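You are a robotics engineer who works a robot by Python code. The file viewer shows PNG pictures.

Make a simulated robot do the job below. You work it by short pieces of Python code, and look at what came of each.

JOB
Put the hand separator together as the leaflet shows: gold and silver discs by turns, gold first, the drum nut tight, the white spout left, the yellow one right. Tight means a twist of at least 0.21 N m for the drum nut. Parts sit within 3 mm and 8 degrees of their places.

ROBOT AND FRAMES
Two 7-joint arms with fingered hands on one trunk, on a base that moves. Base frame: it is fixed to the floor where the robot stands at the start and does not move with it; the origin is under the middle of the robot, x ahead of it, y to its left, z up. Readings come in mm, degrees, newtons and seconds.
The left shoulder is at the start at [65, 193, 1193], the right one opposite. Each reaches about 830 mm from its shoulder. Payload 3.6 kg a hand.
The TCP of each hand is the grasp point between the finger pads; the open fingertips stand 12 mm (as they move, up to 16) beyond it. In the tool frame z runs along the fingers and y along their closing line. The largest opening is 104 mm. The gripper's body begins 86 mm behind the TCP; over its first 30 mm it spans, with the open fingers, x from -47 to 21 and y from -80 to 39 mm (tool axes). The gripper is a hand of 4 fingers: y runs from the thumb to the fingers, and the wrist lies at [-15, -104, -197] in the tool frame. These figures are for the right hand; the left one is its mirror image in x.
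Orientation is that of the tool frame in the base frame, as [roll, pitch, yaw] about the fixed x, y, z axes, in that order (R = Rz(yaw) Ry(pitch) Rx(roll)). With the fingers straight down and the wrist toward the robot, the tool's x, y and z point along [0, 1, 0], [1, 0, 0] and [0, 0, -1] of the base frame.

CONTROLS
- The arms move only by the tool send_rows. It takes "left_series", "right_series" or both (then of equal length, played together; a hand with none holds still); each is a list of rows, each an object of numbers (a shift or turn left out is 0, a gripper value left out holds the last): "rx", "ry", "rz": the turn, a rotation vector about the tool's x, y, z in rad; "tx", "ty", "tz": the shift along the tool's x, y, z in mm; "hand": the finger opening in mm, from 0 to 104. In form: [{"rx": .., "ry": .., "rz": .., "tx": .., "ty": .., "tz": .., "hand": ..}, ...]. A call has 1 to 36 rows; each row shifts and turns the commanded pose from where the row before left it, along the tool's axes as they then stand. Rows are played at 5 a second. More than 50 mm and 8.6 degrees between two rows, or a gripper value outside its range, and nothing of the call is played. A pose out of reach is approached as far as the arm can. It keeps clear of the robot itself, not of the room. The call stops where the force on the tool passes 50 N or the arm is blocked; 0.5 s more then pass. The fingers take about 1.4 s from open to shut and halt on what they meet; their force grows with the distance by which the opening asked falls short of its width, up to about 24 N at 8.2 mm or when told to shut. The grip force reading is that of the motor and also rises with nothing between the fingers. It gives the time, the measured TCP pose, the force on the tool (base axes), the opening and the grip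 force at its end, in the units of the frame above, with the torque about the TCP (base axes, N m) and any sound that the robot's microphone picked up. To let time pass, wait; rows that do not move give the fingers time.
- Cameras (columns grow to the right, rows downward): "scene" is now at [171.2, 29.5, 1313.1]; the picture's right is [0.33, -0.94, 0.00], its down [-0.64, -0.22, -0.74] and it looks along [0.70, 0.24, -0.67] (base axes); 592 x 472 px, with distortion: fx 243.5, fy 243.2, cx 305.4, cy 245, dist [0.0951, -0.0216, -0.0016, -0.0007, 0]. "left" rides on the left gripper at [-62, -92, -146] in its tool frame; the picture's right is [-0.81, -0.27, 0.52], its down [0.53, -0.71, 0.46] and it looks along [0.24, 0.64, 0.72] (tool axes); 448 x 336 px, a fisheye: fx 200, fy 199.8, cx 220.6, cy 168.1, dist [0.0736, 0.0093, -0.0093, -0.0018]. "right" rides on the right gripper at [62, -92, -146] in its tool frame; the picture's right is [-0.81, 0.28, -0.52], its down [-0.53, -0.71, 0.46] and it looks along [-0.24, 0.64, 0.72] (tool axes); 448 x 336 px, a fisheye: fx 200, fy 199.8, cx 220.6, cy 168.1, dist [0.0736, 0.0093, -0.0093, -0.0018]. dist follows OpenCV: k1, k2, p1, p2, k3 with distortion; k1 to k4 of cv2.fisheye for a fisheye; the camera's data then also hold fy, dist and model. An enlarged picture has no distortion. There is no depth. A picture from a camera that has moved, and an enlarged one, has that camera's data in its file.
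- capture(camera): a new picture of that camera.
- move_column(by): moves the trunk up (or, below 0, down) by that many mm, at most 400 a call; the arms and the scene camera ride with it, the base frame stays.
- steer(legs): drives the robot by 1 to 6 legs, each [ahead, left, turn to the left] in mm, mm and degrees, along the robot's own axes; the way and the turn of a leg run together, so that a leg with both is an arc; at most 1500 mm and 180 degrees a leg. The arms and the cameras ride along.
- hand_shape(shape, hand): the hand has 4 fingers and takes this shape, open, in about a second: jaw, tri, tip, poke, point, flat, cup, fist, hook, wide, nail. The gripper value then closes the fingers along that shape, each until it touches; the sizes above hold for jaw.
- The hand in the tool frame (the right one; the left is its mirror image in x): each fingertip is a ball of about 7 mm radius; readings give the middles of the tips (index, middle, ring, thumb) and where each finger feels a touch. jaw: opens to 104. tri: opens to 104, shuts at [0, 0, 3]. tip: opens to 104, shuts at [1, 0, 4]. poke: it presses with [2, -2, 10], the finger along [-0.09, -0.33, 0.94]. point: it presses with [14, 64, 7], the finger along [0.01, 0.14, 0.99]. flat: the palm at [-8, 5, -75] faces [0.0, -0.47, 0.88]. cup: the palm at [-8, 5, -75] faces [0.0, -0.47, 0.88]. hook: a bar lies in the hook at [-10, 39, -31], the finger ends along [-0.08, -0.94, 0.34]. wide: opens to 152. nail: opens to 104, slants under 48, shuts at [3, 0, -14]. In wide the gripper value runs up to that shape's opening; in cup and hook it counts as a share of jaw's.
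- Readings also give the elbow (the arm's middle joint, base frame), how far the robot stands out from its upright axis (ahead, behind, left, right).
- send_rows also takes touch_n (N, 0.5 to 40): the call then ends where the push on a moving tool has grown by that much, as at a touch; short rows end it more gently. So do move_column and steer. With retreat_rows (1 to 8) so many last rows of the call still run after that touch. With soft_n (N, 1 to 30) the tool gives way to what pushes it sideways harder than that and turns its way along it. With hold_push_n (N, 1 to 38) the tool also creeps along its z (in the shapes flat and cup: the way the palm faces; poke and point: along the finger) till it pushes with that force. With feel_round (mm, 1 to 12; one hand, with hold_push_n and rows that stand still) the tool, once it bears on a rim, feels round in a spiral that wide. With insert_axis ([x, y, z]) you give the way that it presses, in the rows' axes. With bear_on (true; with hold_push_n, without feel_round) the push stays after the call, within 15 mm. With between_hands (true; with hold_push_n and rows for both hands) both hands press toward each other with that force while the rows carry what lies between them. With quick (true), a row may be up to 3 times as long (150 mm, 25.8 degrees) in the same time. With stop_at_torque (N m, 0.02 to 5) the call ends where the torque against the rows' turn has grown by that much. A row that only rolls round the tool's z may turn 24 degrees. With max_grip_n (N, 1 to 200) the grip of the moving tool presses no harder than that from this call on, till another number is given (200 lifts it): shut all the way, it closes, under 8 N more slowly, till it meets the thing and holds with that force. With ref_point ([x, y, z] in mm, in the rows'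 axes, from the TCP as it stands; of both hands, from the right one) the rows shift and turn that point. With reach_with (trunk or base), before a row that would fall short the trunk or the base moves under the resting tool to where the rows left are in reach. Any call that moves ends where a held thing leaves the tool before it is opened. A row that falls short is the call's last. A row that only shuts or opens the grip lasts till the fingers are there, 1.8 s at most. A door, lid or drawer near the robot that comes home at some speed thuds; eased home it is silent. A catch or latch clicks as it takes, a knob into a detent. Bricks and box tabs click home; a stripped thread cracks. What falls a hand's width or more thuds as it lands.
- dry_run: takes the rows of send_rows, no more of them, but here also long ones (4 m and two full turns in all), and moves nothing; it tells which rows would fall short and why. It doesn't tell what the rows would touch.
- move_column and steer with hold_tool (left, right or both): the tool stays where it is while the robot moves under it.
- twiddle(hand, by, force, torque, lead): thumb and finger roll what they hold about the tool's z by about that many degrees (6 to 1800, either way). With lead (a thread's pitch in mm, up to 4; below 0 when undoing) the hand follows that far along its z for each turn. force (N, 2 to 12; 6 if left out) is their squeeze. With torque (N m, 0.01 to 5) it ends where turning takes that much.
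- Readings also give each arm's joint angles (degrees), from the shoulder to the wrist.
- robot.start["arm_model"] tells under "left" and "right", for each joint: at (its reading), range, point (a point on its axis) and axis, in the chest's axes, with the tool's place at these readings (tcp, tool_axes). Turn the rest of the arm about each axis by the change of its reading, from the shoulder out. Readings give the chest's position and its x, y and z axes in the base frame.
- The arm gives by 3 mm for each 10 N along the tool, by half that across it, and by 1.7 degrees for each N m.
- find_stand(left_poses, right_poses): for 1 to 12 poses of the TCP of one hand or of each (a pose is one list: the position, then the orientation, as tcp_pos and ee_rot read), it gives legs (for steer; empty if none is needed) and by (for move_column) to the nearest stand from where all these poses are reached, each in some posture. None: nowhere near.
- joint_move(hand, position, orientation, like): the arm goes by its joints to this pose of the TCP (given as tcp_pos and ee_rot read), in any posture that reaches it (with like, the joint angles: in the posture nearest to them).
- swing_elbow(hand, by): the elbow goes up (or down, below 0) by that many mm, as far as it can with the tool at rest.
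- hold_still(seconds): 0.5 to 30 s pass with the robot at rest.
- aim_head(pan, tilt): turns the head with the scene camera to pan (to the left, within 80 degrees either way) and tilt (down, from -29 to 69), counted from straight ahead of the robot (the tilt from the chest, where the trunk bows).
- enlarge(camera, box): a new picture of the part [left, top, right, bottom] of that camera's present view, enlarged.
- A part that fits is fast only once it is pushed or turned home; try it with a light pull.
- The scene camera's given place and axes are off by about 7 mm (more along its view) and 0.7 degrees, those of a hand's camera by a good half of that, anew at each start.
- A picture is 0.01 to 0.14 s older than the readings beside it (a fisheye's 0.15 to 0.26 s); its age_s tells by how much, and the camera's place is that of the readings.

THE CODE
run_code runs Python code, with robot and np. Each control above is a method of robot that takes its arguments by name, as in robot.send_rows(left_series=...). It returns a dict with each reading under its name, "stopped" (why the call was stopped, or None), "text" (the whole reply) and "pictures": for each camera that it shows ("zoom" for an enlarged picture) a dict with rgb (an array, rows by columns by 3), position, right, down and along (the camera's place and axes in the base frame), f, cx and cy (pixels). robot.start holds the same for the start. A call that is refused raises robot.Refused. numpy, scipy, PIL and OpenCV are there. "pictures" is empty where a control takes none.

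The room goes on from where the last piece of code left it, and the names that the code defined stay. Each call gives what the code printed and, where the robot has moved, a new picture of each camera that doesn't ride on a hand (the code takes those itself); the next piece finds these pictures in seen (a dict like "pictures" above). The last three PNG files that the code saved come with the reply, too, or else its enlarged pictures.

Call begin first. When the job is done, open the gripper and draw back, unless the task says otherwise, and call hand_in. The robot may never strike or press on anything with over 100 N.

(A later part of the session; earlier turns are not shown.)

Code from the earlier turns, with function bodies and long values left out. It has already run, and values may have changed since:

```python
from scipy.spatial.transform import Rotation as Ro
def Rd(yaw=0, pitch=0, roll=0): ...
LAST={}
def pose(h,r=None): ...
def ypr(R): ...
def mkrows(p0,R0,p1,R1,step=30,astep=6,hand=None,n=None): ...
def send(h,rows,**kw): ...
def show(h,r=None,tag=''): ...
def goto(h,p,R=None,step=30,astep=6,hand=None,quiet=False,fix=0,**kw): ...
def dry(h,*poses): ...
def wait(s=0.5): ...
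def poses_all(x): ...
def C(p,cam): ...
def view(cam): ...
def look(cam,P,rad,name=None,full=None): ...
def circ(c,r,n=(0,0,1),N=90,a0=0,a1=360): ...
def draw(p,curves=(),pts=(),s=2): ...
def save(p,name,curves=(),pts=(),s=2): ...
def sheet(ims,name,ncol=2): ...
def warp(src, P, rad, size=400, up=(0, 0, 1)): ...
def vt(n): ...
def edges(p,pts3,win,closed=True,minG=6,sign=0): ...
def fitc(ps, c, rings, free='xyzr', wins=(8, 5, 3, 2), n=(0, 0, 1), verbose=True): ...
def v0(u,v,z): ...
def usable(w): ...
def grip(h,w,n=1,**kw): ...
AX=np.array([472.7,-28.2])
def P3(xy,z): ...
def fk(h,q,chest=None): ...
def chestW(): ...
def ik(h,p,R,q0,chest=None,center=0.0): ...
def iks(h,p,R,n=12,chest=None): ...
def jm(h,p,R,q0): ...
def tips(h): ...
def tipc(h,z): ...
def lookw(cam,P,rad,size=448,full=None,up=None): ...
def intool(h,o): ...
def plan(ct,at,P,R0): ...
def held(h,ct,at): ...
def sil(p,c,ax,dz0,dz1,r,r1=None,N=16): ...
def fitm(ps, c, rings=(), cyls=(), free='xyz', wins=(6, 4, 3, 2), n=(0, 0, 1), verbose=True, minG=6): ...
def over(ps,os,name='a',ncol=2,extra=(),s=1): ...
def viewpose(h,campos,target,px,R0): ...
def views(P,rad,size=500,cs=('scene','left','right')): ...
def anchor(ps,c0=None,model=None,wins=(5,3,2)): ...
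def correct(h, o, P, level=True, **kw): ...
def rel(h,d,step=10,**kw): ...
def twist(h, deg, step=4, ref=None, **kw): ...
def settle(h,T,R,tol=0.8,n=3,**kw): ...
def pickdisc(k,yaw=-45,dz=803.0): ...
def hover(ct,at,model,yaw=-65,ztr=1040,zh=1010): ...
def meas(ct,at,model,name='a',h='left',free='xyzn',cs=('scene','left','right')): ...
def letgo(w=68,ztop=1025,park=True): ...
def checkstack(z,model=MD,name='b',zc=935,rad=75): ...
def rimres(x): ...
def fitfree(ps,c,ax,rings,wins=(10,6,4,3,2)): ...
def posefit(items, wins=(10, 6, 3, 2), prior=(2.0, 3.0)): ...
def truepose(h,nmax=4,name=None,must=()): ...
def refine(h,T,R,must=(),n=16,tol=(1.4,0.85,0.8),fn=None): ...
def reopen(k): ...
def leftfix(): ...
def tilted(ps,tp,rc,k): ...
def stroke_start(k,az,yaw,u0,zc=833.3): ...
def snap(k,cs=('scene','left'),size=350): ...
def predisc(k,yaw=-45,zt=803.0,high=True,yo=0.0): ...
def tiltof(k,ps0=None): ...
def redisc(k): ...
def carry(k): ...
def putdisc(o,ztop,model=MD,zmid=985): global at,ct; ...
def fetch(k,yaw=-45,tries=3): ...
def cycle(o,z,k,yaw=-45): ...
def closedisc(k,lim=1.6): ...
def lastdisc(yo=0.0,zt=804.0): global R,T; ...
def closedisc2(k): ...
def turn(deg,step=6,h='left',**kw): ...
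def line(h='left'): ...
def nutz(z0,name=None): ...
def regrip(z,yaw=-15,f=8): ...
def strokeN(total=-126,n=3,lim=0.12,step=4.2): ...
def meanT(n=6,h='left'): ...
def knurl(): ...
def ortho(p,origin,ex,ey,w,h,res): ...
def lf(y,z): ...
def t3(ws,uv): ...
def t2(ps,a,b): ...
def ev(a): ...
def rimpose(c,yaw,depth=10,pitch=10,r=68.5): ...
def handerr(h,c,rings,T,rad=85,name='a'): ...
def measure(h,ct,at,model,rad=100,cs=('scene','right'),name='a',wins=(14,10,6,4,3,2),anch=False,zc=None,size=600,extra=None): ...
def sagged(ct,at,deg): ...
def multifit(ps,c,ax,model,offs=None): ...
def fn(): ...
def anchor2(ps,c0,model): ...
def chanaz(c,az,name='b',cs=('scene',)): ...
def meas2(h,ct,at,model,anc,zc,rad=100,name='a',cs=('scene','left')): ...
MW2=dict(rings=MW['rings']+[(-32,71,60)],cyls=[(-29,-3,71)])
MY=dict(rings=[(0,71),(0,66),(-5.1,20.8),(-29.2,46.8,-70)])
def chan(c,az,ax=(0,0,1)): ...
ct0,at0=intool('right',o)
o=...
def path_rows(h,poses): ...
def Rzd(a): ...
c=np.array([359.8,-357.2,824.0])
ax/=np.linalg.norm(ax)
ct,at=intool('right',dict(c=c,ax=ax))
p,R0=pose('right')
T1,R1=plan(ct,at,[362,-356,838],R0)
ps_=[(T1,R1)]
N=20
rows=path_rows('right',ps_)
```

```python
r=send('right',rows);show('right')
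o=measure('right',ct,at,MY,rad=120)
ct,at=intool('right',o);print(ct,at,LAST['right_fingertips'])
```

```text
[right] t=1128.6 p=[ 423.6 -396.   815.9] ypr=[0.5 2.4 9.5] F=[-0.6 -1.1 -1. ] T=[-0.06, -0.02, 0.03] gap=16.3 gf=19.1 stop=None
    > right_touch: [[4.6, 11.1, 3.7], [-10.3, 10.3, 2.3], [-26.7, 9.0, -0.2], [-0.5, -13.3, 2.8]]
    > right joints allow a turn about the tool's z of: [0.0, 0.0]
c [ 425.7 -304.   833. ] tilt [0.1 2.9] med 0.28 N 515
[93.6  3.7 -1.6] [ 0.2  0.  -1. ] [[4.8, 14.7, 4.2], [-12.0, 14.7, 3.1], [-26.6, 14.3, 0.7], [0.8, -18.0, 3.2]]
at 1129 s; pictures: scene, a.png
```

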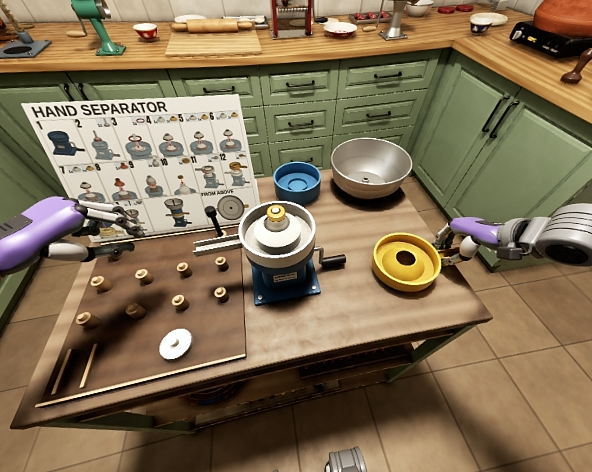

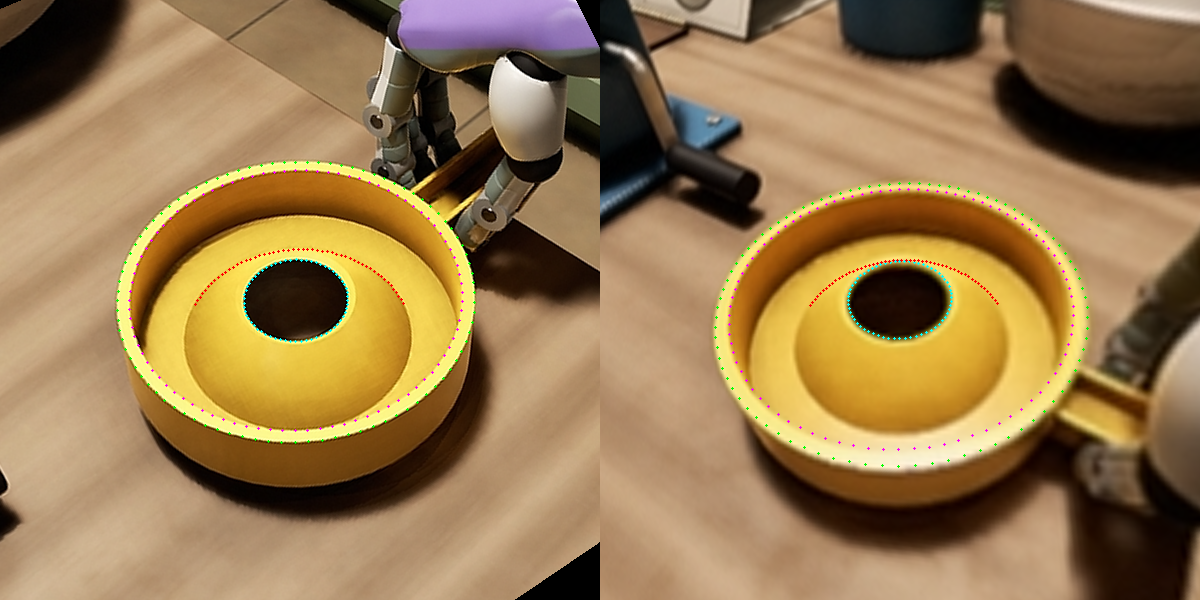

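```python
print(LAST['right_joint angles'],[j['range'] for j in robot.start['arm_model']['right']['joints']] if 'joints' in robot.start['arm_model']['right'] else robot.start['arm_model']['right'])
p,R0=pose('right')
T1,R1=plan(ct,at,[425,-305,824],R0);print(T1,ypr(R1))
print(dry('right',(T1,R1),(T1-[0,0,7],R1)))
for rl in (5,10,15,20):
    for c_ in ([425,-305,818],[425,-305,1050],[AX[0],AX[1],1050],[AX[0],AX[1],983]):
        Rr=Rd(0,1,rl);Tt=np.array(c_)+[0,-91,-22]
        q,e,mg,el=ik('right',Tt,Rr,LAST['right_joint angles'],center=1);print(rl,c_,np.round(q),np.round(e,2),np.round(mg),np.round(el))
```

```text
[45.2, 90.1, -57.5, 107.8, 51.8, -15.4, 46.4] {'at': [131.61, 25.31, -71.81, 121.66, -102.46, 107.13, -88.64], 'range': [[-66.0, 170.0], [-23.0, 147.0], [-147.0, 147.0], [2.0, 144.0], [-164.0, 164.0], [-115.0, 115.0], [-172.0, 172.0]], 'point': [[20.0, -124.6, 0.0], [20.0, -192.6, 0.0], [83.3, -232.6, 56.2], [233.7, -301.0, 201.9], [226.8, -210.4, 235.0], [173.4, -23.3, 257.1], [222.4, -23.3, 232.2]], 'axis': [[0.0, -1.0, 0.0], [0.664, 0.0, -0.7477], [0.676, -0.4275, 0.6003], [-0.7306, -0.2822, 0.6218], [-0.2727, 0.9554, 0.1131], [-0.4536, -0.024, -0.8909], [0.8912, -0.0001, -0.4537]], 'slides': [False, False, False, False, False, False, False], 'tcp': [353.8, -8.3, 125.7], 'tool_axes': [[0.0, 1.0, -0.0002], [0.8987, 0.0001, 0.4387], [0.4387, -0.0002, -0.8987]]}
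[ 422.9 -396.   802.2] [ 0.4  2.5 12.4]
every row is in reach
right fingertips at the last pose, as now bent (base frame): [[736.0, -10.0, 792.0], [738.0, -25.0, 789.0], [741.0, -41.0, 789.0], [704.0, -20.0, 790.0]]
5 [425, -305, 818] [ 45.  87. -57. 108.  41. -22.  53.] 0.0 36.0 [  95. -502. 1159.]
5 [425, -305, 1050] [ 60. 108. -40. 121.  89. -42.  27.] 0.0 23.0 [  40. -495. 1271.]
5 [np.float64(472.7), np.float64(-28.2), 1050] [ 98.  50. -64. 131.  53. -92.  73.] 0.0 13.0 [ 278. -415. 1140.]
5 [np.float64(472.7), np.float64(-28.2), 983] [ 82.  49. -60. 130.  41. -89.  71.] 0.0 14.0 [ 259. -411. 1084.]
10 [425, -305, 818] [ 44.  87. -57. 105.  55. -16.  42.] 0.0 39.0 [  94. -502. 1161.]
10 [425, -305, 1050] [ 63. 108. -44. 118.  97. -40.  21.] 0.0 26.0 [  37. -495. 1268.]
10 [np.float64(472.7), np.float64(-28.2), 1050] [ 92.  52. -57. 131.  54. -89.  72.] 0.0 13.0 [ 265. -422. 1122.]
10 [np.float64(472.7), np.float64(-28.2), 983] [ 77.  51. -55. 131.  42. -84.  70.] 0.0 13.0 [ 243. -419. 1073.]
15 [425, -305, 818] [ 44.  87. -58. 101.  81. -12.  19.] 0.0 43.0 [  94. -502. 1160.]
15 [425, -305, 1050] [ 66. 107. -47. 116. 105. -39.  14.] 0.0 28.0 [  34. -496. 1262.]
15 [np.float64(472.7), np.float64(-28.2), 1050] [ 85.  53. -50. 131.  54. -85.  71.] 0.0 13.0 [ 251. -429. 1106.]
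15 [np.float64(472.7), np.float64(-28.2), 983] [ 73.  53. -51. 131.  43. -79.  70.] 0.0 13.0 [ 228. -428. 1068.]
20 [425, -305, 818] [ 34.  86. -47.  97. 113. -13. -11.] 0.0 47.0 [  92. -501. 1154.]
20 [425, -305, 1050] [ 72. 106. -53. 113. 113. -40.   9.] 0.0 31.0 [  32. -498. 1250.]
20 [np.float64(472.7), np.float64(-28.2), 1050] [ 80.  55. -45. 131.  56. -81.  70.] 0.0 13.0 [ 236. -435. 1096.]
20 [np.float64(472.7), np.float64(-28.2), 983] [ 69.  55. -48. 130.  46. -73.  70.] 0.0 14.0 [ 214. -437. 1067.]
at 1129 s; pictures: scene
```

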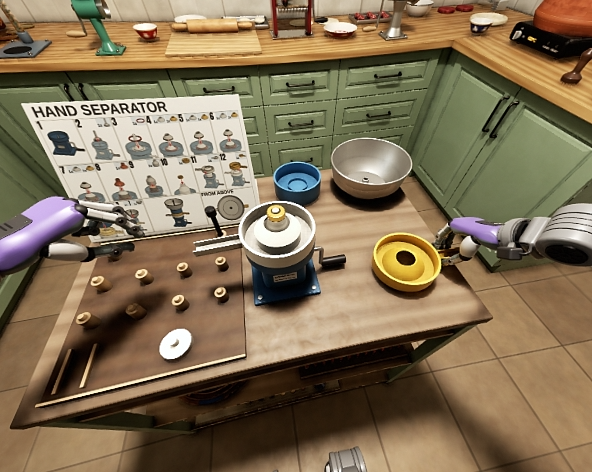

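```python
T1,R1=plan(ct,at,[420,-290,826],R0)
goto('right',T1,R1)
r=rel('right',[0,0,-11],step=3,touch_n=2.5)
grip('right',44,n=1);show('right')
ps=views([420,-320,808],130,600,cs=('scene','right'))
o=fitm(ps,[420,-290,817.7],free='xyzn',wins=(12,8,5,3,2),**MY)
over(ps,[o],extra=chan(o['c'],-91))
```

```text
[right] t=1129.3 p=[ 418.1 -379.6  803.6] ypr=[ 0.3  2.4 12.6] F=[ 0.6  0.2 -0.1] T=[-0.05, -0.0, -0.03] gap=16.3 gf=18.9 stop=None
    > right_touch: [[4.5, 10.9, 4.2], [-10.7, 10.6, 3.4], [-27.1, 9.0, -0.3], [0.2, -13.4, 3.0]]
    > right joints allow a turn about the tool's z of: [0.0, 0.0]
[right] t=1130.8 p=[ 418.9 -379.8  793.6] ypr=[ 0.4  2.4 12.6] F=[ 0.3 -0.1  0.9] T=[-0.06, 0.02, -0.02] gap=16.2 gf=19.2 stop=stopped in row 4 (right hand): the force on the tool changed by as much as was asked; the commanded pose now lies on the row's line, as far along as the tool got
    > right_touch: [[4.6, 10.8, 4.4], [-11.2, 9.9, 2.4], [-27.5, 9.5, 2.0], [-0.8, -13.0, 1.9]]
    > right joints allow a turn about the tool's z of: [160.0, 0.0]
    > stopped in row 4 (right hand): the force on the tool changed by as much as was asked; the commanded pose now lies on the row's line, as far along as the tool got
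[right] t=1132.6 p=[ 418.6 -379.7  793.4] ypr=[ 0.4  2.4 12.6] F=[-0.8 -0.4  1.1] T=[0.01, 0.03, -0.01] gap=44.9 gf=0.1 stop=None
    > left_mean force: [-0.08, 0.19, -0.03]
    > right_mean force: [0.09, -0.03, 0.31]
    > right joints allow a turn about the tool's z of: [160.0, 0.0]
c [ 419.5 -288.8  817.7] tilt [0.2 0. ] med 0.28 N 520
at 1133 s; pictures: scene, a.png
```

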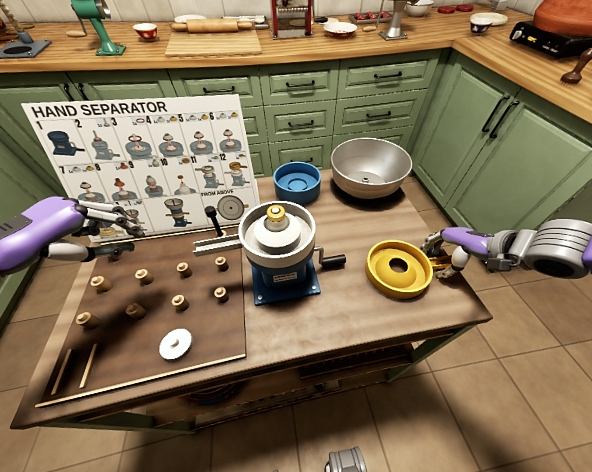

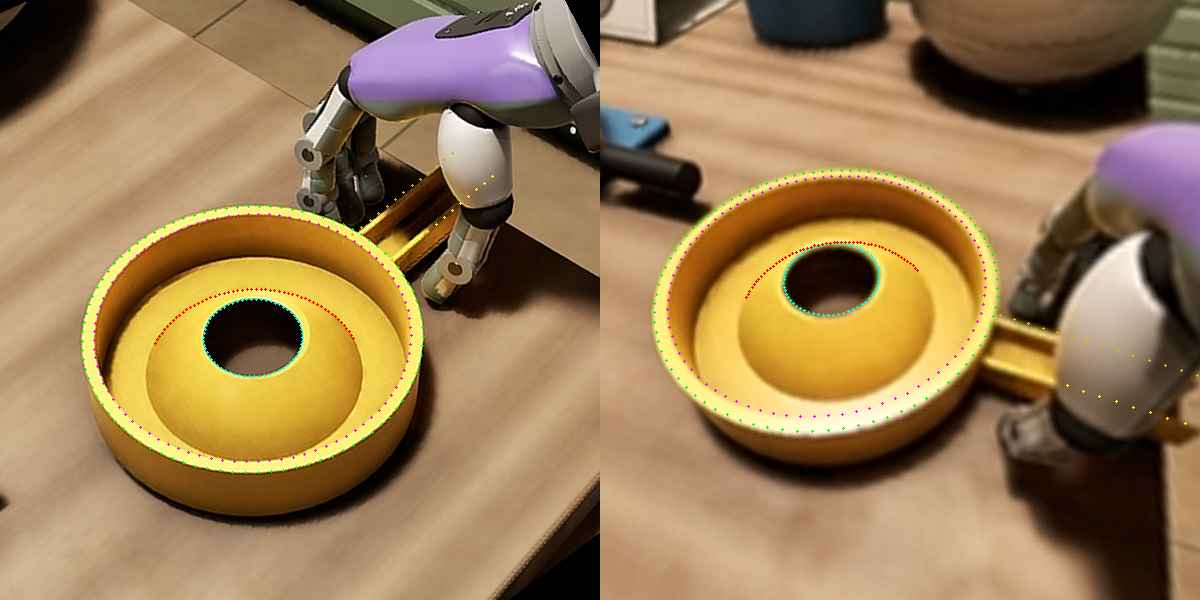

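```python
YE2=o['c'].copy()
RY=Rd(-1,0.9,4); TY=P3(YE2[:2]+91*ev(-91)[:2],796.5)
goto('right',TY+[0,0,3],RY,step=5)
ps=views(P3(AX,945),110,700,cs=('scene','left'))
ow=fitm(ps,P3(AX,951),free='xyzn',wins=(5,3,2),**MW2)
oh=fitm(ps,P3(AX,919.5),free='xyz',wins=(3,2),rings=[(-28.5,71,60)],cyls=[(-25,-3,71)])
for p in ps: fitm(p,P3(AX,951),free='xy',wins=(5,3,2),**MW2)
over(ps,[ow,oh])
```

```text
[right] t=1133.5 p=[ 417.8 -380.3  800.4] ypr=[-1.3  1.   4. ] F=[0.2 0.2 1. ] T=[-0.01, 0.01, -0.03] gap=44.9 gf=0.0 stop=None
    > right joints allow a turn about the tool's z of: [140.0, -10.0]
c [473.1 -26.6 950.9] tilt [-0.1  0.3] med 0.39 N 657
c [472.3 -27.4 920. ] tilt [0. 0.] med 0.50 N 100
c [473.1 -26.6 951. ] tilt [0. 0.] med 0.28 N 387
c [471.5 -25.4 951. ] tilt [0. 0.] med 0.35 N 330
at 1133 s; pictures: scene, a.png
```

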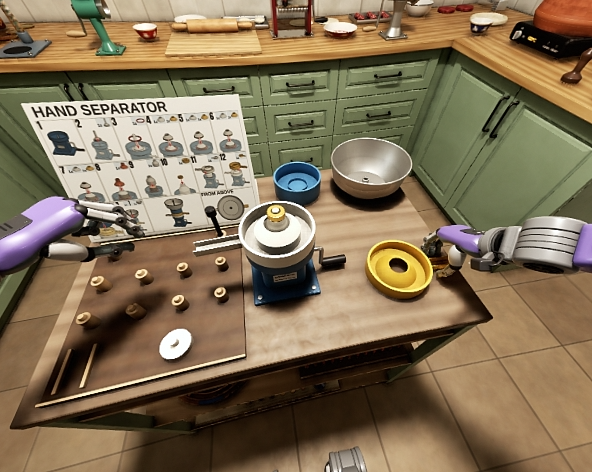

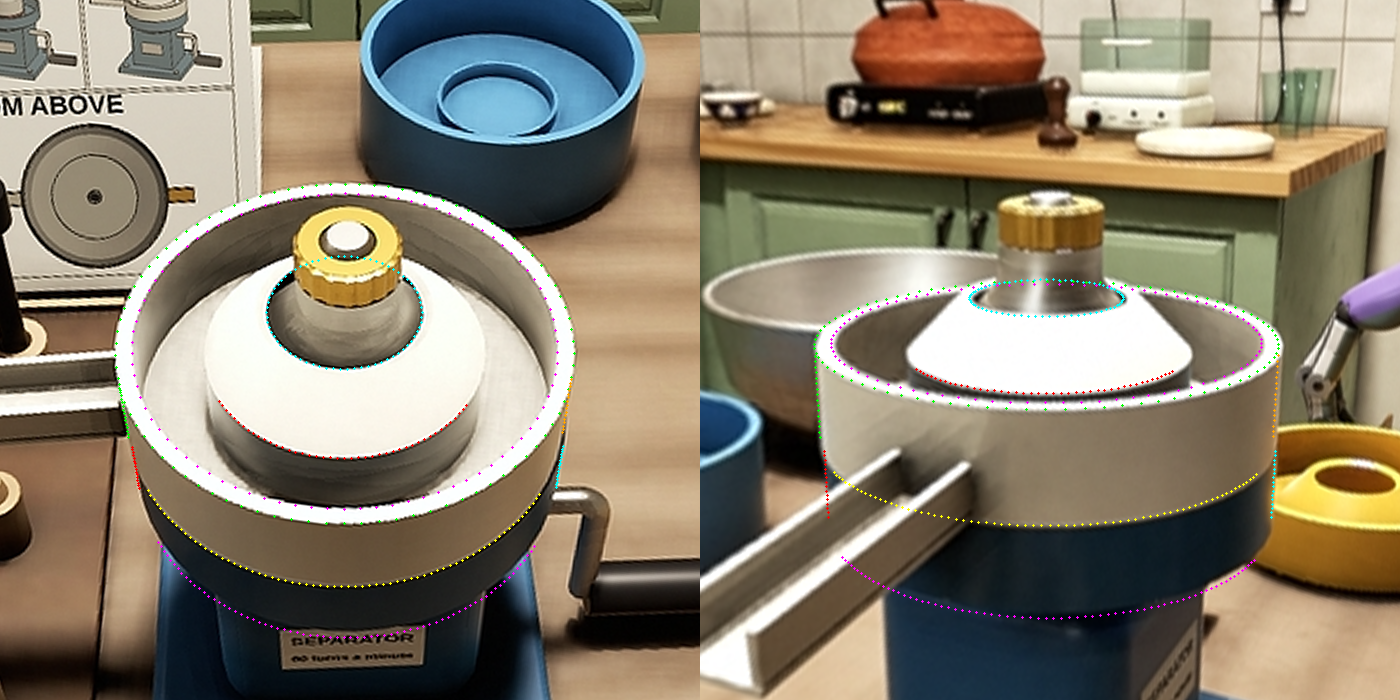

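```python
WC=np.array([472.7,-27.3,951.0]);MWA=dict(rings=[(0,71,70),(-32,71,60)],cyls=[(-29,-3,71)])
goto('right',TY,RY,step=3,touch_n=3)
r=grip('right',0,n=1,max_grip_n=200);show('right')
ps=views(YE2+[0,-30,-10],130,600,cs=('scene','right'))
o=fitm(ps,YE2,free='xyzn',wins=(8,5,3,2),**MY)
over(ps,[o],extra=chan(o['c'],-91))
ct,at=intool('right',o);print(ct,at)
p,R0=pose('right')
def sagR(R,a): # tool turned so that the far side of the part rises by a degrees
    return Ro.from_euler('x',a,degrees=True).as_matrix()@R
Ra=sagR(R0,3);Rb=sagR(R0,5)
off=p-o['c']
pts=[(p+[0,0,15],sagR(R0,2)),(p+[3,0,120],Ra),(np.array([455,-190,1050])+off,Rb),(P3(AX,1048)+off,Rb)]
rows=path_rows('right',pts);print(len(rows),[ypr(q[1]) for q in pts])
print(robot.dry_run(right_series=rows)['text'])
```

```text
[right] t=1134.2 p=[ 416.6 -379.3  794.8] ypr=[-1.2  1.   4. ] F=[-0.2  0.2 -0.4] T=[-0.04, -0.04, 0.03] gap=44.9 gf=0.0 stop=None
    > right joints allow a turn about the tool's z of: [140.0, -10.0]
[right] t=1135.9 p=[ 416.5 -379.2  794.7] ypr=[-1.2  1.   4. ] F=[ 0.3 -0.5  0.7] T=[0.03, -0.0, 0.01] gap=19.7 gf=23.9 stop=None
    > left_mean force: [0.02, 0.15, 0.02]
    > right_mean force: [-0.28, -0.04, 0.07]
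    > right_touch: [[6.1, 11.8, 4.1], [-11.2, 11.0, 3.7], [-26.6, 9.3, 0.7], [-0.1, -13.0, 3.1]]
    > right joints allow a turn about the tool's z of: [140.0, -10.0]
c [ 420.7 -288.9  815.3] tilt [ 0.1 -0.3] med 0.30 N 339
[ 91.6   2.7 -14.2] [ 0.1  0.  -1. ]
13 [array([-1.2,  1. ,  6. ]), array([-1.2,  0.9,  7. ]), array([-1.3,  0.9,  9. ]), array([-1.3,  0.9,  9. ])]
every row is in reach
right fingertips at the last pose, as now bent (base frame): [[740.0, 272.0, 1025.0], [742.0, 255.0, 1023.0], [744.0, 238.0, 1024.0], [707.0, 262.0, 1025.0]]
at 1136 s; pictures: scene, a.png
```

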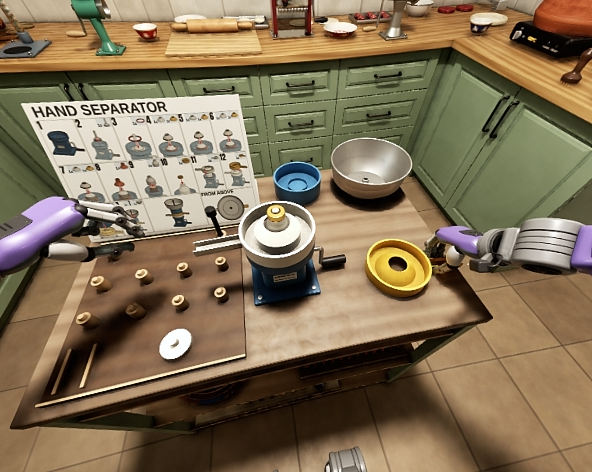

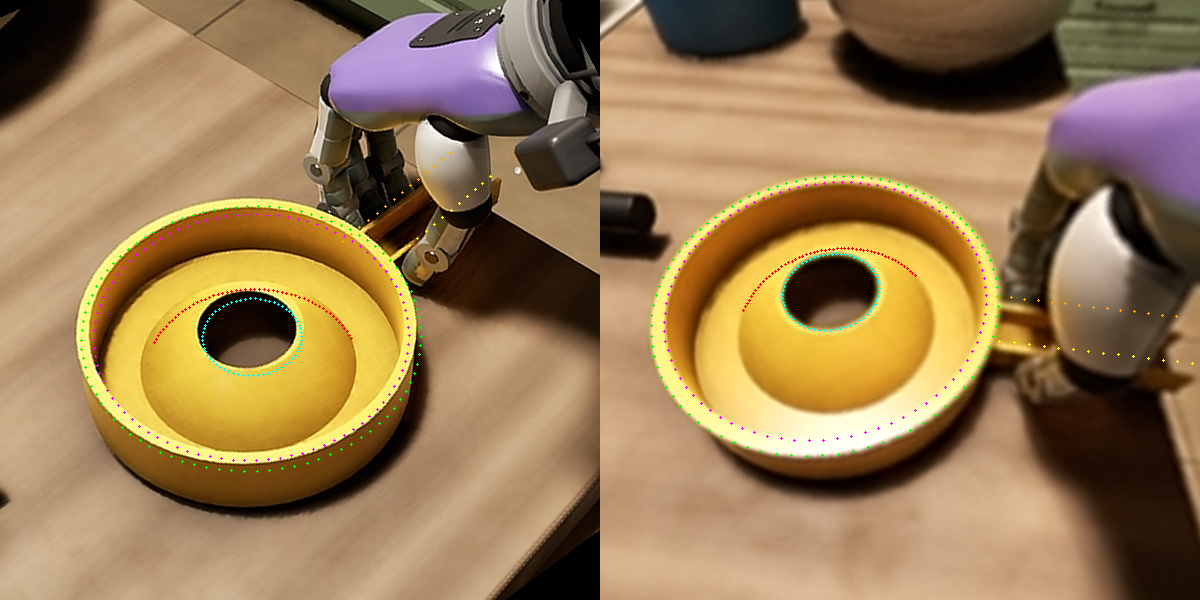

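```python
wait(0.5)
ps=views(YE2+[0,-30,-10],130,600,cs=('scene','right'))
for p_ in ps: oo=fitm(p_,YE2+[4,0,0],free='xy',wins=(14,10,8,5,3,2),**MY)
o=fitm(ps,oo['c'],free='xyzn',wins=(8,5,3,2),**MY)
over(ps,[o],extra=chan(o['c'],-93));show('right');print(LAST['right_fingertips'])
```

```text
c [ 427.2 -289.   817.7] tilt [0. 0.] med 0.24 N 292
c [ 425.7 -289.7  817.7] tilt [0. 0.] med 0.58 N 222
c [ 427.4 -289.3  817. ] tilt [0.3 0.3] med 0.39 N 476
[right] t=1136.4 p=[ 416.5 -379.   794.7] ypr=[-1.2  1.   4. ] F=[-0.1 -0.1  0.6] T=[0.0, 0.02, 0.05] gap=17.1 gf=24.3 stop=None
    > left_mean force: [-0.24, -0.16, 0.42]
    > right_mean force: [0.19, -0.16, -0.04]
    > right_touch: [[7.4, 12.1, 3.8], [-11.2, 9.9, 3.7], [-27.5, 8.9, -0.3], [0.5, -12.5, 2.5]]
[[6.3, 16.0, 3.3], [-12.1, 14.6, 4.2], [-27.8, 14.1, 0.2], [0.8, -16.6, 3.5]]
at 1136 s; pictures: scene, a.png
```

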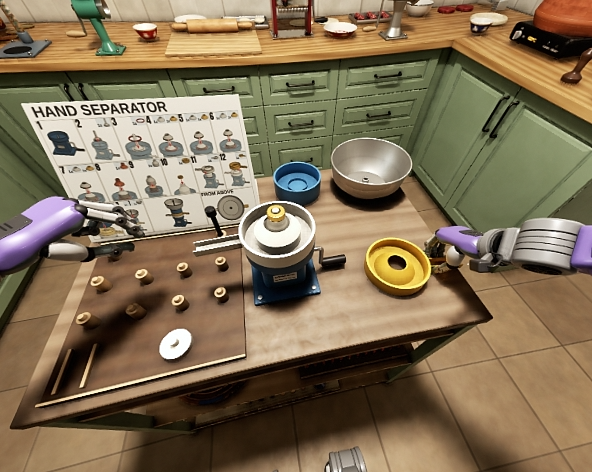

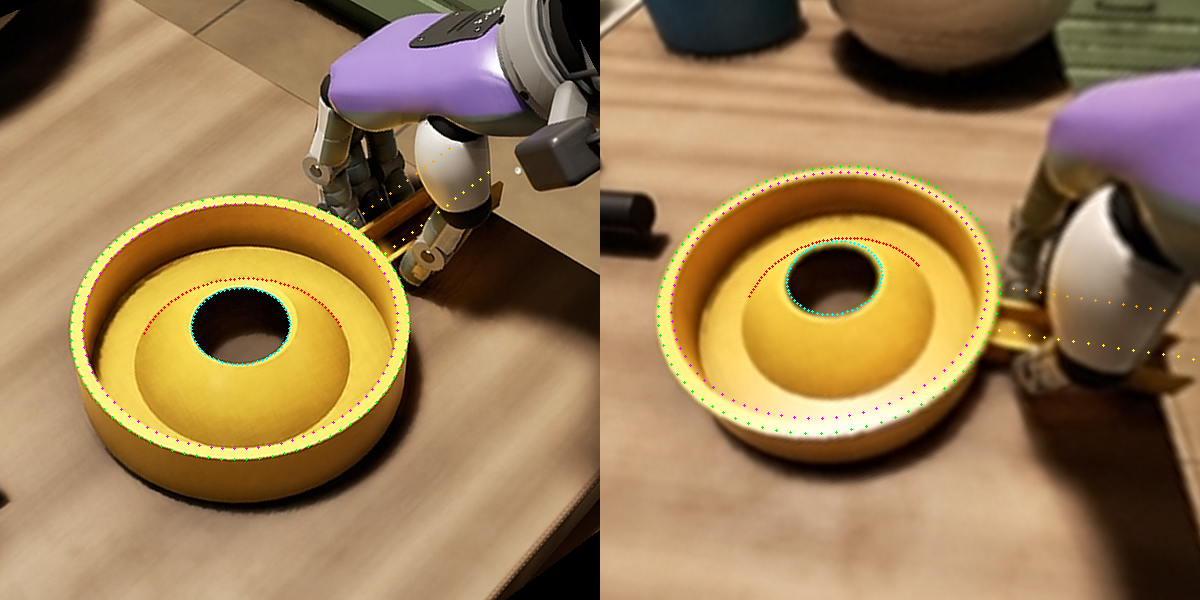

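```python
c=o['c'].copy()
for k in range(3):
    wait(1.5)
    ps=views(c+[0,-30,-10],130,600,cs=('scene',))
    oo=fitm(ps,P3(c,817.7),free='xy',wins=(14,10,8,5,3,2),**MY);c=oo['c'];print(intool('right',oo)[0],LAST['right_fingertips'])
ps=views(c+[0,-100,-10],80,600,cs=('scene','right'))
sheet([draw(p_,chan(c,-97.5),s=1) for p_ in ps],'a')
```

```text
c [ 427.2 -289.2  817.7] tilt [0. 0.] med 0.25 N 293
[ 91.5   9.2 -16.5] [[6.3, 16.0, 3.3], [-10.9, 15.4, 4.7], [-27.8, 14.1, 0.2], [0.8, -16.6, 3.5]]
c [ 426.6 -289.3  817.7] tilt [0. 0.] med 0.24 N 291
[ 91.3   8.6 -16.5] [[6.3, 16.0, 3.3], [-10.9, 15.4, 4.7], [-27.8, 14.1, 0.2], [0.8, -16.6, 3.5]]
c [ 424.8 -289.4  817.7] tilt [0. 0.] med 0.25 N 286
[ 91.2   6.8 -16.6] [[6.3, 16.0, 3.3], [-10.9, 15.4, 4.7], [-27.6, 14.5, 0.2], [-0.6, -17.5, 3.3]]
at 1141 s; pictures: scene, a.png
```

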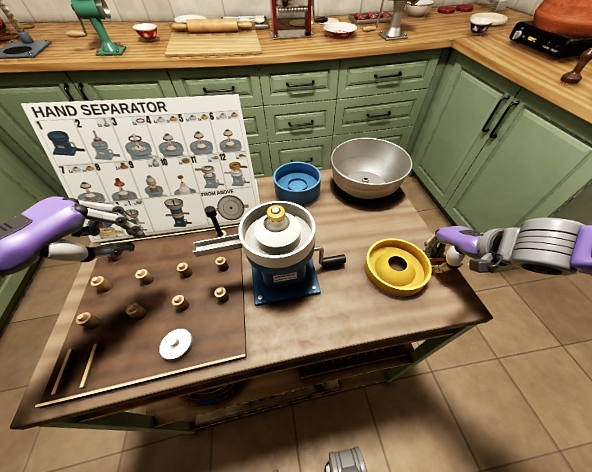

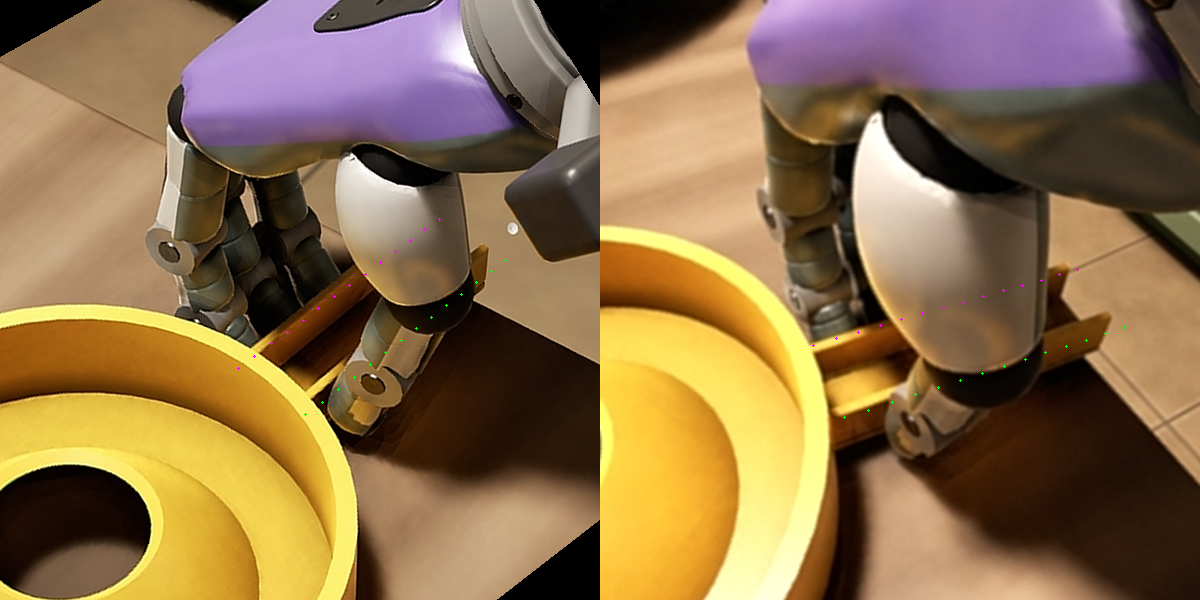

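```python
ct,at=intool('right',oo);p,R0=pose('right')
R4=Rzd(4.5)@R0
off=Rzd(4.5)@(p-oo['c'])
pts=[(p+[0,0,15],sagR(R0,2)),(p+[3,0,120],sagR(R4,3)),(np.array([455,-190,1050])+off,sagR(R4,5)),(P3(AX,1048)+off,sagR(R4,5))]
rows=path_rows('right',pts)
r=send('right',rows[:4]+rows[4:]);show('right')
# expected pose: level, sagged in the grip
p,R=pose('right');c=p-off;print(c)
ps=anchor2(views(P3(AX,1000),125,700,cs=('scene','left')),WC,MWA)
o=fitm(ps[:1],c,free='xyzn',wins=(20,14,10,6,4,3,2),**MY)
o=fitm(ps,o['c'],n=o['ax'],free='xyzn',wins=(6,4,3,2),**MY)
over(ps,[o])
```

```text
[right] t=1144.0 p=[ 471.1 -116.7 1025.5] ypr=[3.3 1.3 8.6] F=[-0.  -0.2 -0.4] T=[-0.08, -0.02, -0.02] gap=16.9 gf=24.0 stop=None
    > right_touch: [[6.4, 13.5, 3.0], [-10.6, 11.1, 3.1], [-27.5, 10.6, -0.2], [-0.9, -12.9, 3.2]]
    > right joints allow a turn about the tool's z of: [140.0, -230.0]
[ 472.2  -26.6 1048.5]
anchor [([0.2, 0.4, 0.2], 159), ([-0.7, -0.5, 0.9], 146)]
c [ 470.2  -28.3 1048.5] tilt [-0.4 -1.3] med 0.25 N 269
c [ 470.5  -28.3 1048.2] tilt [-0.5 -1.2] med 0.25 N 359
at 1144 s; pictures: scene, a.png
```

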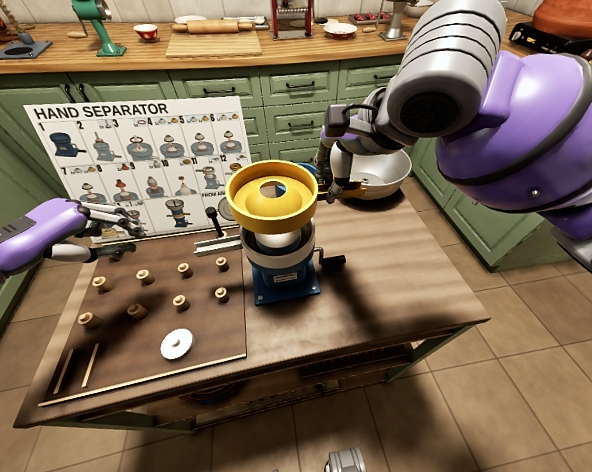

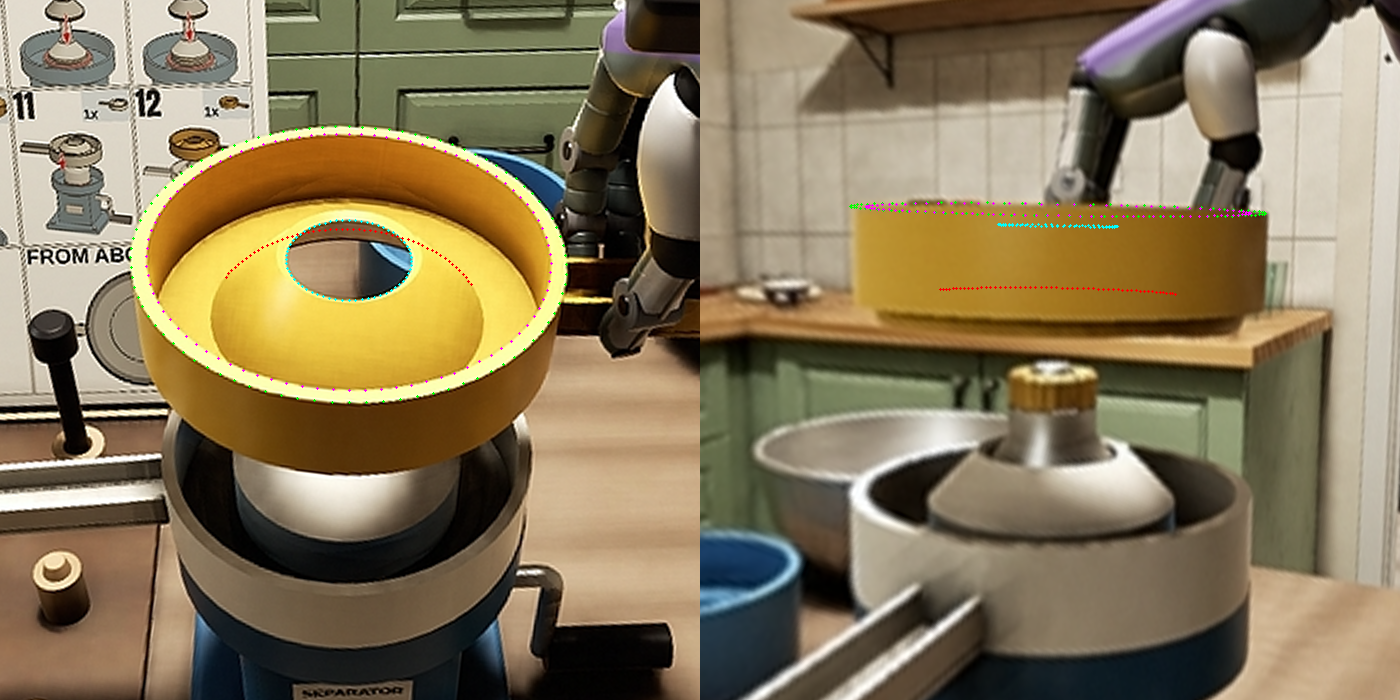

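```python
MY2=dict(rings=[(0,71),(0,66),(-5.1,20.8),(-32,71,60)],cyls=[(-29,-3,71)])
ct,at=intool('right',o)
tgt=np.array([472.7,-27.8,996.0])
rel('right',tgt-o['c'],step=13)
o=meas2('right',ct,at,MY2,(WC,MWA),970,rad=110)
p,R=pose('right');d=(p+R@np.array([0,-1.3,0])-o['c']);print('az',np.degrees(np.arctan2(d[1],d[0])))
```

```text
[right] t=1145.4 p=[ 472.7 -116.5  972.9] ypr=[3.4 1.3 8.7] F=[-0.7  0.6 -1.6] T=[-0.05, -0.02, -0.01] gap=16.9 gf=23.5 stop=None
    > right_touch: [[7.0, 11.3, 3.4], [-9.5, 10.8, 3.7], [-26.4, 9.6, 0.4], [-0.2, -12.8, 2.8]]
    > right joints allow a turn about the tool's z of: [100.0, -230.0]
anchor [([0.3, 0.8, 0.2], 185), ([-0.3, -0.2, 0.1], 172)]
c [473.3 -27.7 994.1] tilt [-0.6 -0.4] med 0.40 N 637
az -91.24437923541996
at 1145 s; pictures: scene, a.png
```

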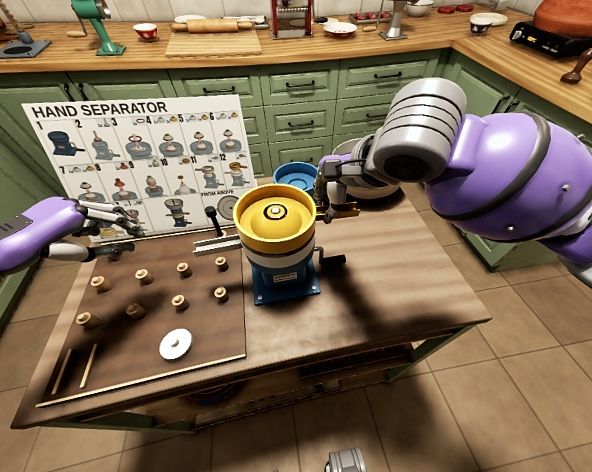

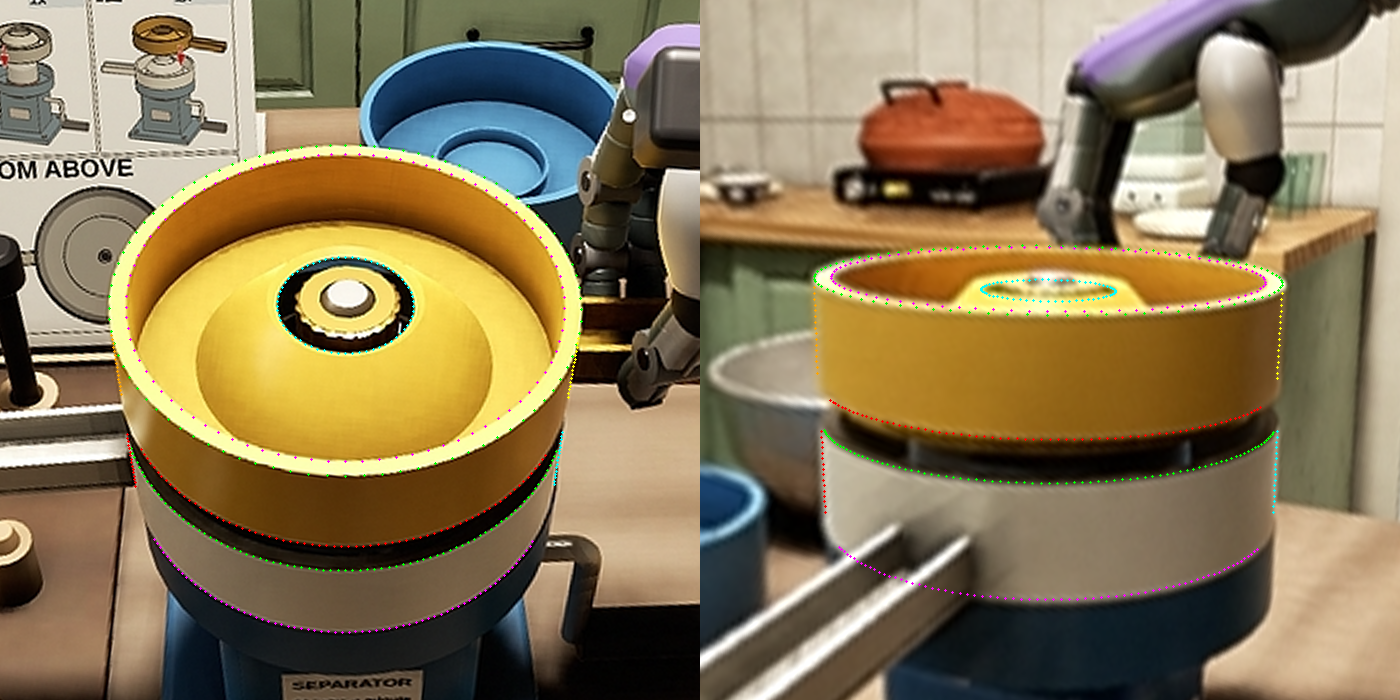

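```python
ct,at=intool('right',o)
rel('right',[-0.8,-0.2,-12.0],step=3,touch_n=3)
o=meas2('right',ct,at,MY2,(WC,MWA),965,rad=110)
p,R=pose('right');d=(p+R@np.array([0,-1.3,0])-o['c']);print('az',np.degrees(np.arctan2(d[1],d[0])))
```

```text
[right] t=1146.9 p=[ 473.1 -117.6  962.7] ypr=[3.4 1.3 8.7] F=[-0.9  0.2  0.2] T=[-0.01, 0.06, 0.01] gap=17.0 gf=24.0 stop=None
    > right_touch: [[7.4, 12.2, 3.2], [-9.1, 9.5, 3.2], [-27.6, 9.1, -0.2], [0.0, -13.4, 2.9]]
    > right joints allow a turn about the tool's z of: [100.0, -230.0]
anchor [([0.3, 0.7, 0.2], 184), ([-0.2, -0.1, -0.0], 172)]
c [474.5 -27.5 984.7] tilt [-0.9 -0.6] med 0.39 N 583
az -91.71158447776017
at 1147 s; pictures: scene, a.png
```

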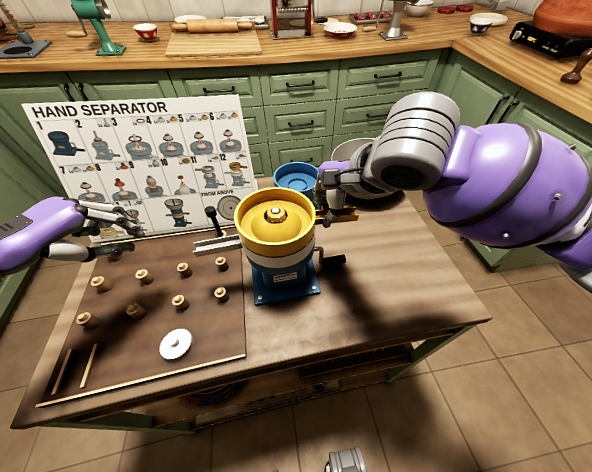

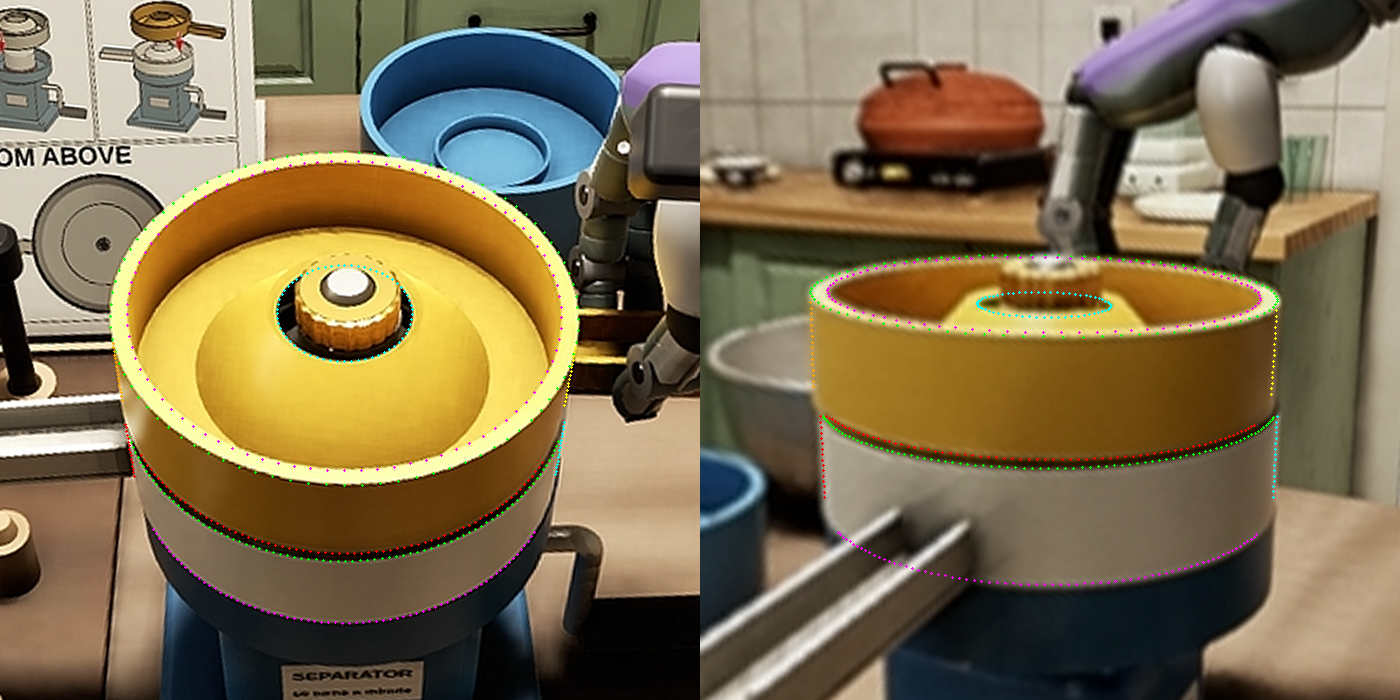

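```python
ct,at=intool('right',o)
rel('right',[-2.2,0,-2.0],step=1.5,touch_n=3)
o=meas2('right',ct,at,MY2,(WC,MWA),965,rad=110)
p,R=pose('right');d=(p+R@np.array([0,-1.3,0])-o['c']);print('az',np.degrees(np.arctan2(d[1],d[0])))
```

```text
[right] t=1147.6 p=[ 472.2 -117.2  961.3] ypr=[3.2 1.4 8.8] F=[ 1.6 -1.   3. ] T=[0.04, 0.0, -0.05] gap=16.8 gf=24.3 stop=None
    > right_touch: [[7.4, 11.2, 3.5], [-9.3, 9.8, 3.5], [-27.4, 7.3, 0.2], [0.4, -12.8, 3.0]]
    > right joints allow a turn about the tool's z of: [100.0, -230.0]
anchor [([0.2, 0.7, 0.2], 183), ([-0.2, -0.1, 0.1], 171)]
c [472.7 -27.1 983.9] tilt [-1.5  0.6] med 0.48 N 403
az -91.1473061781054
at 1148 s; pictures: scene, a.png
```

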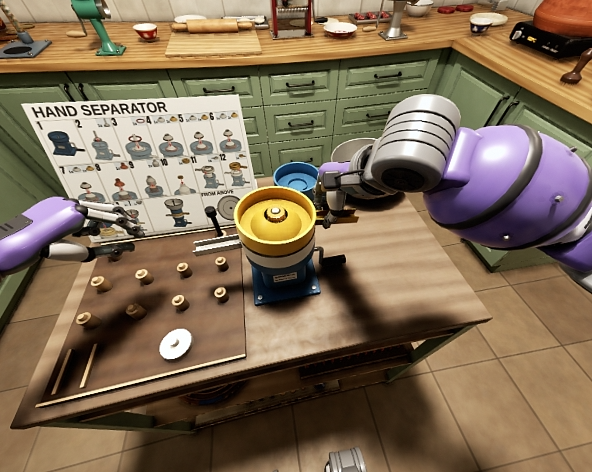

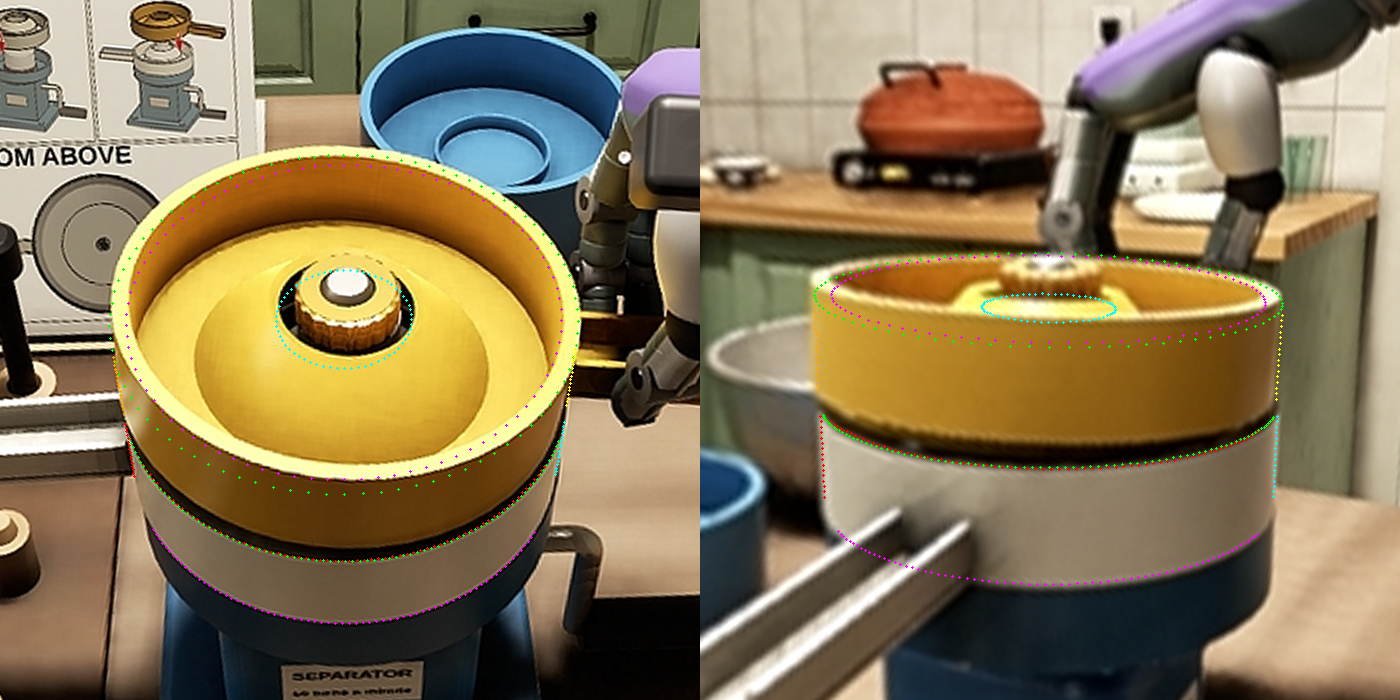

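```python
rel('right',[0,0,1.2],step=1.5)
wait(0.5);show('right')
ps=anchor2(views(P3(AX,965),110,700,cs=('scene','left')),WC,MWA)
o=fitm(ps,[473,-28,985],free='xyzn',wins=(14,10,6,4,3,2),**MY2);over(ps,[o])
```

```text
[right] t=1148.0 p=[ 472.2 -117.3  961.3] ypr=[3.2 1.4 8.8] F=[ 0.8 -1.1  3.4] T=[0.06, 0.01, 0.02] gap=16.8 gf=23.9 stop=None
    > right_touch: [[6.9, 11.6, 3.2], [-9.3, 10.2, 2.3], [-27.1, 7.9, 0.0], [0.3, -14.0, 2.5]]
    > right joints allow a turn about the tool's z of: [100.0, -230.0]
[right] t=1148.5 p=[ 472.2 -117.   961.5] ypr=[3.3 1.4 8.9] F=[ 1.  -0.2  2.5] T=[0.01, 0.03, 0.0] gap=16.1 gf=23.7 stop=None
    > left_mean force: [0.12, -0.19, 0.44]
    > right_mean force: [0.49, -0.19, 2.28]
    > right_touch: [[6.7, 12.5, 3.1], [-10.8, 9.7, 3.1], [-27.1, 8.5, 0.6], [0.5, -12.5, 2.9]]
anchor [([0.2, 0.8, 0.1], 186), ([-0.3, -0.2, 0.1], 173)]
c [472.7 -26.9 984. ] tilt [-1.6  0.6] med 0.41 N 376
at 1149 s; pictures: scene, a.png
```

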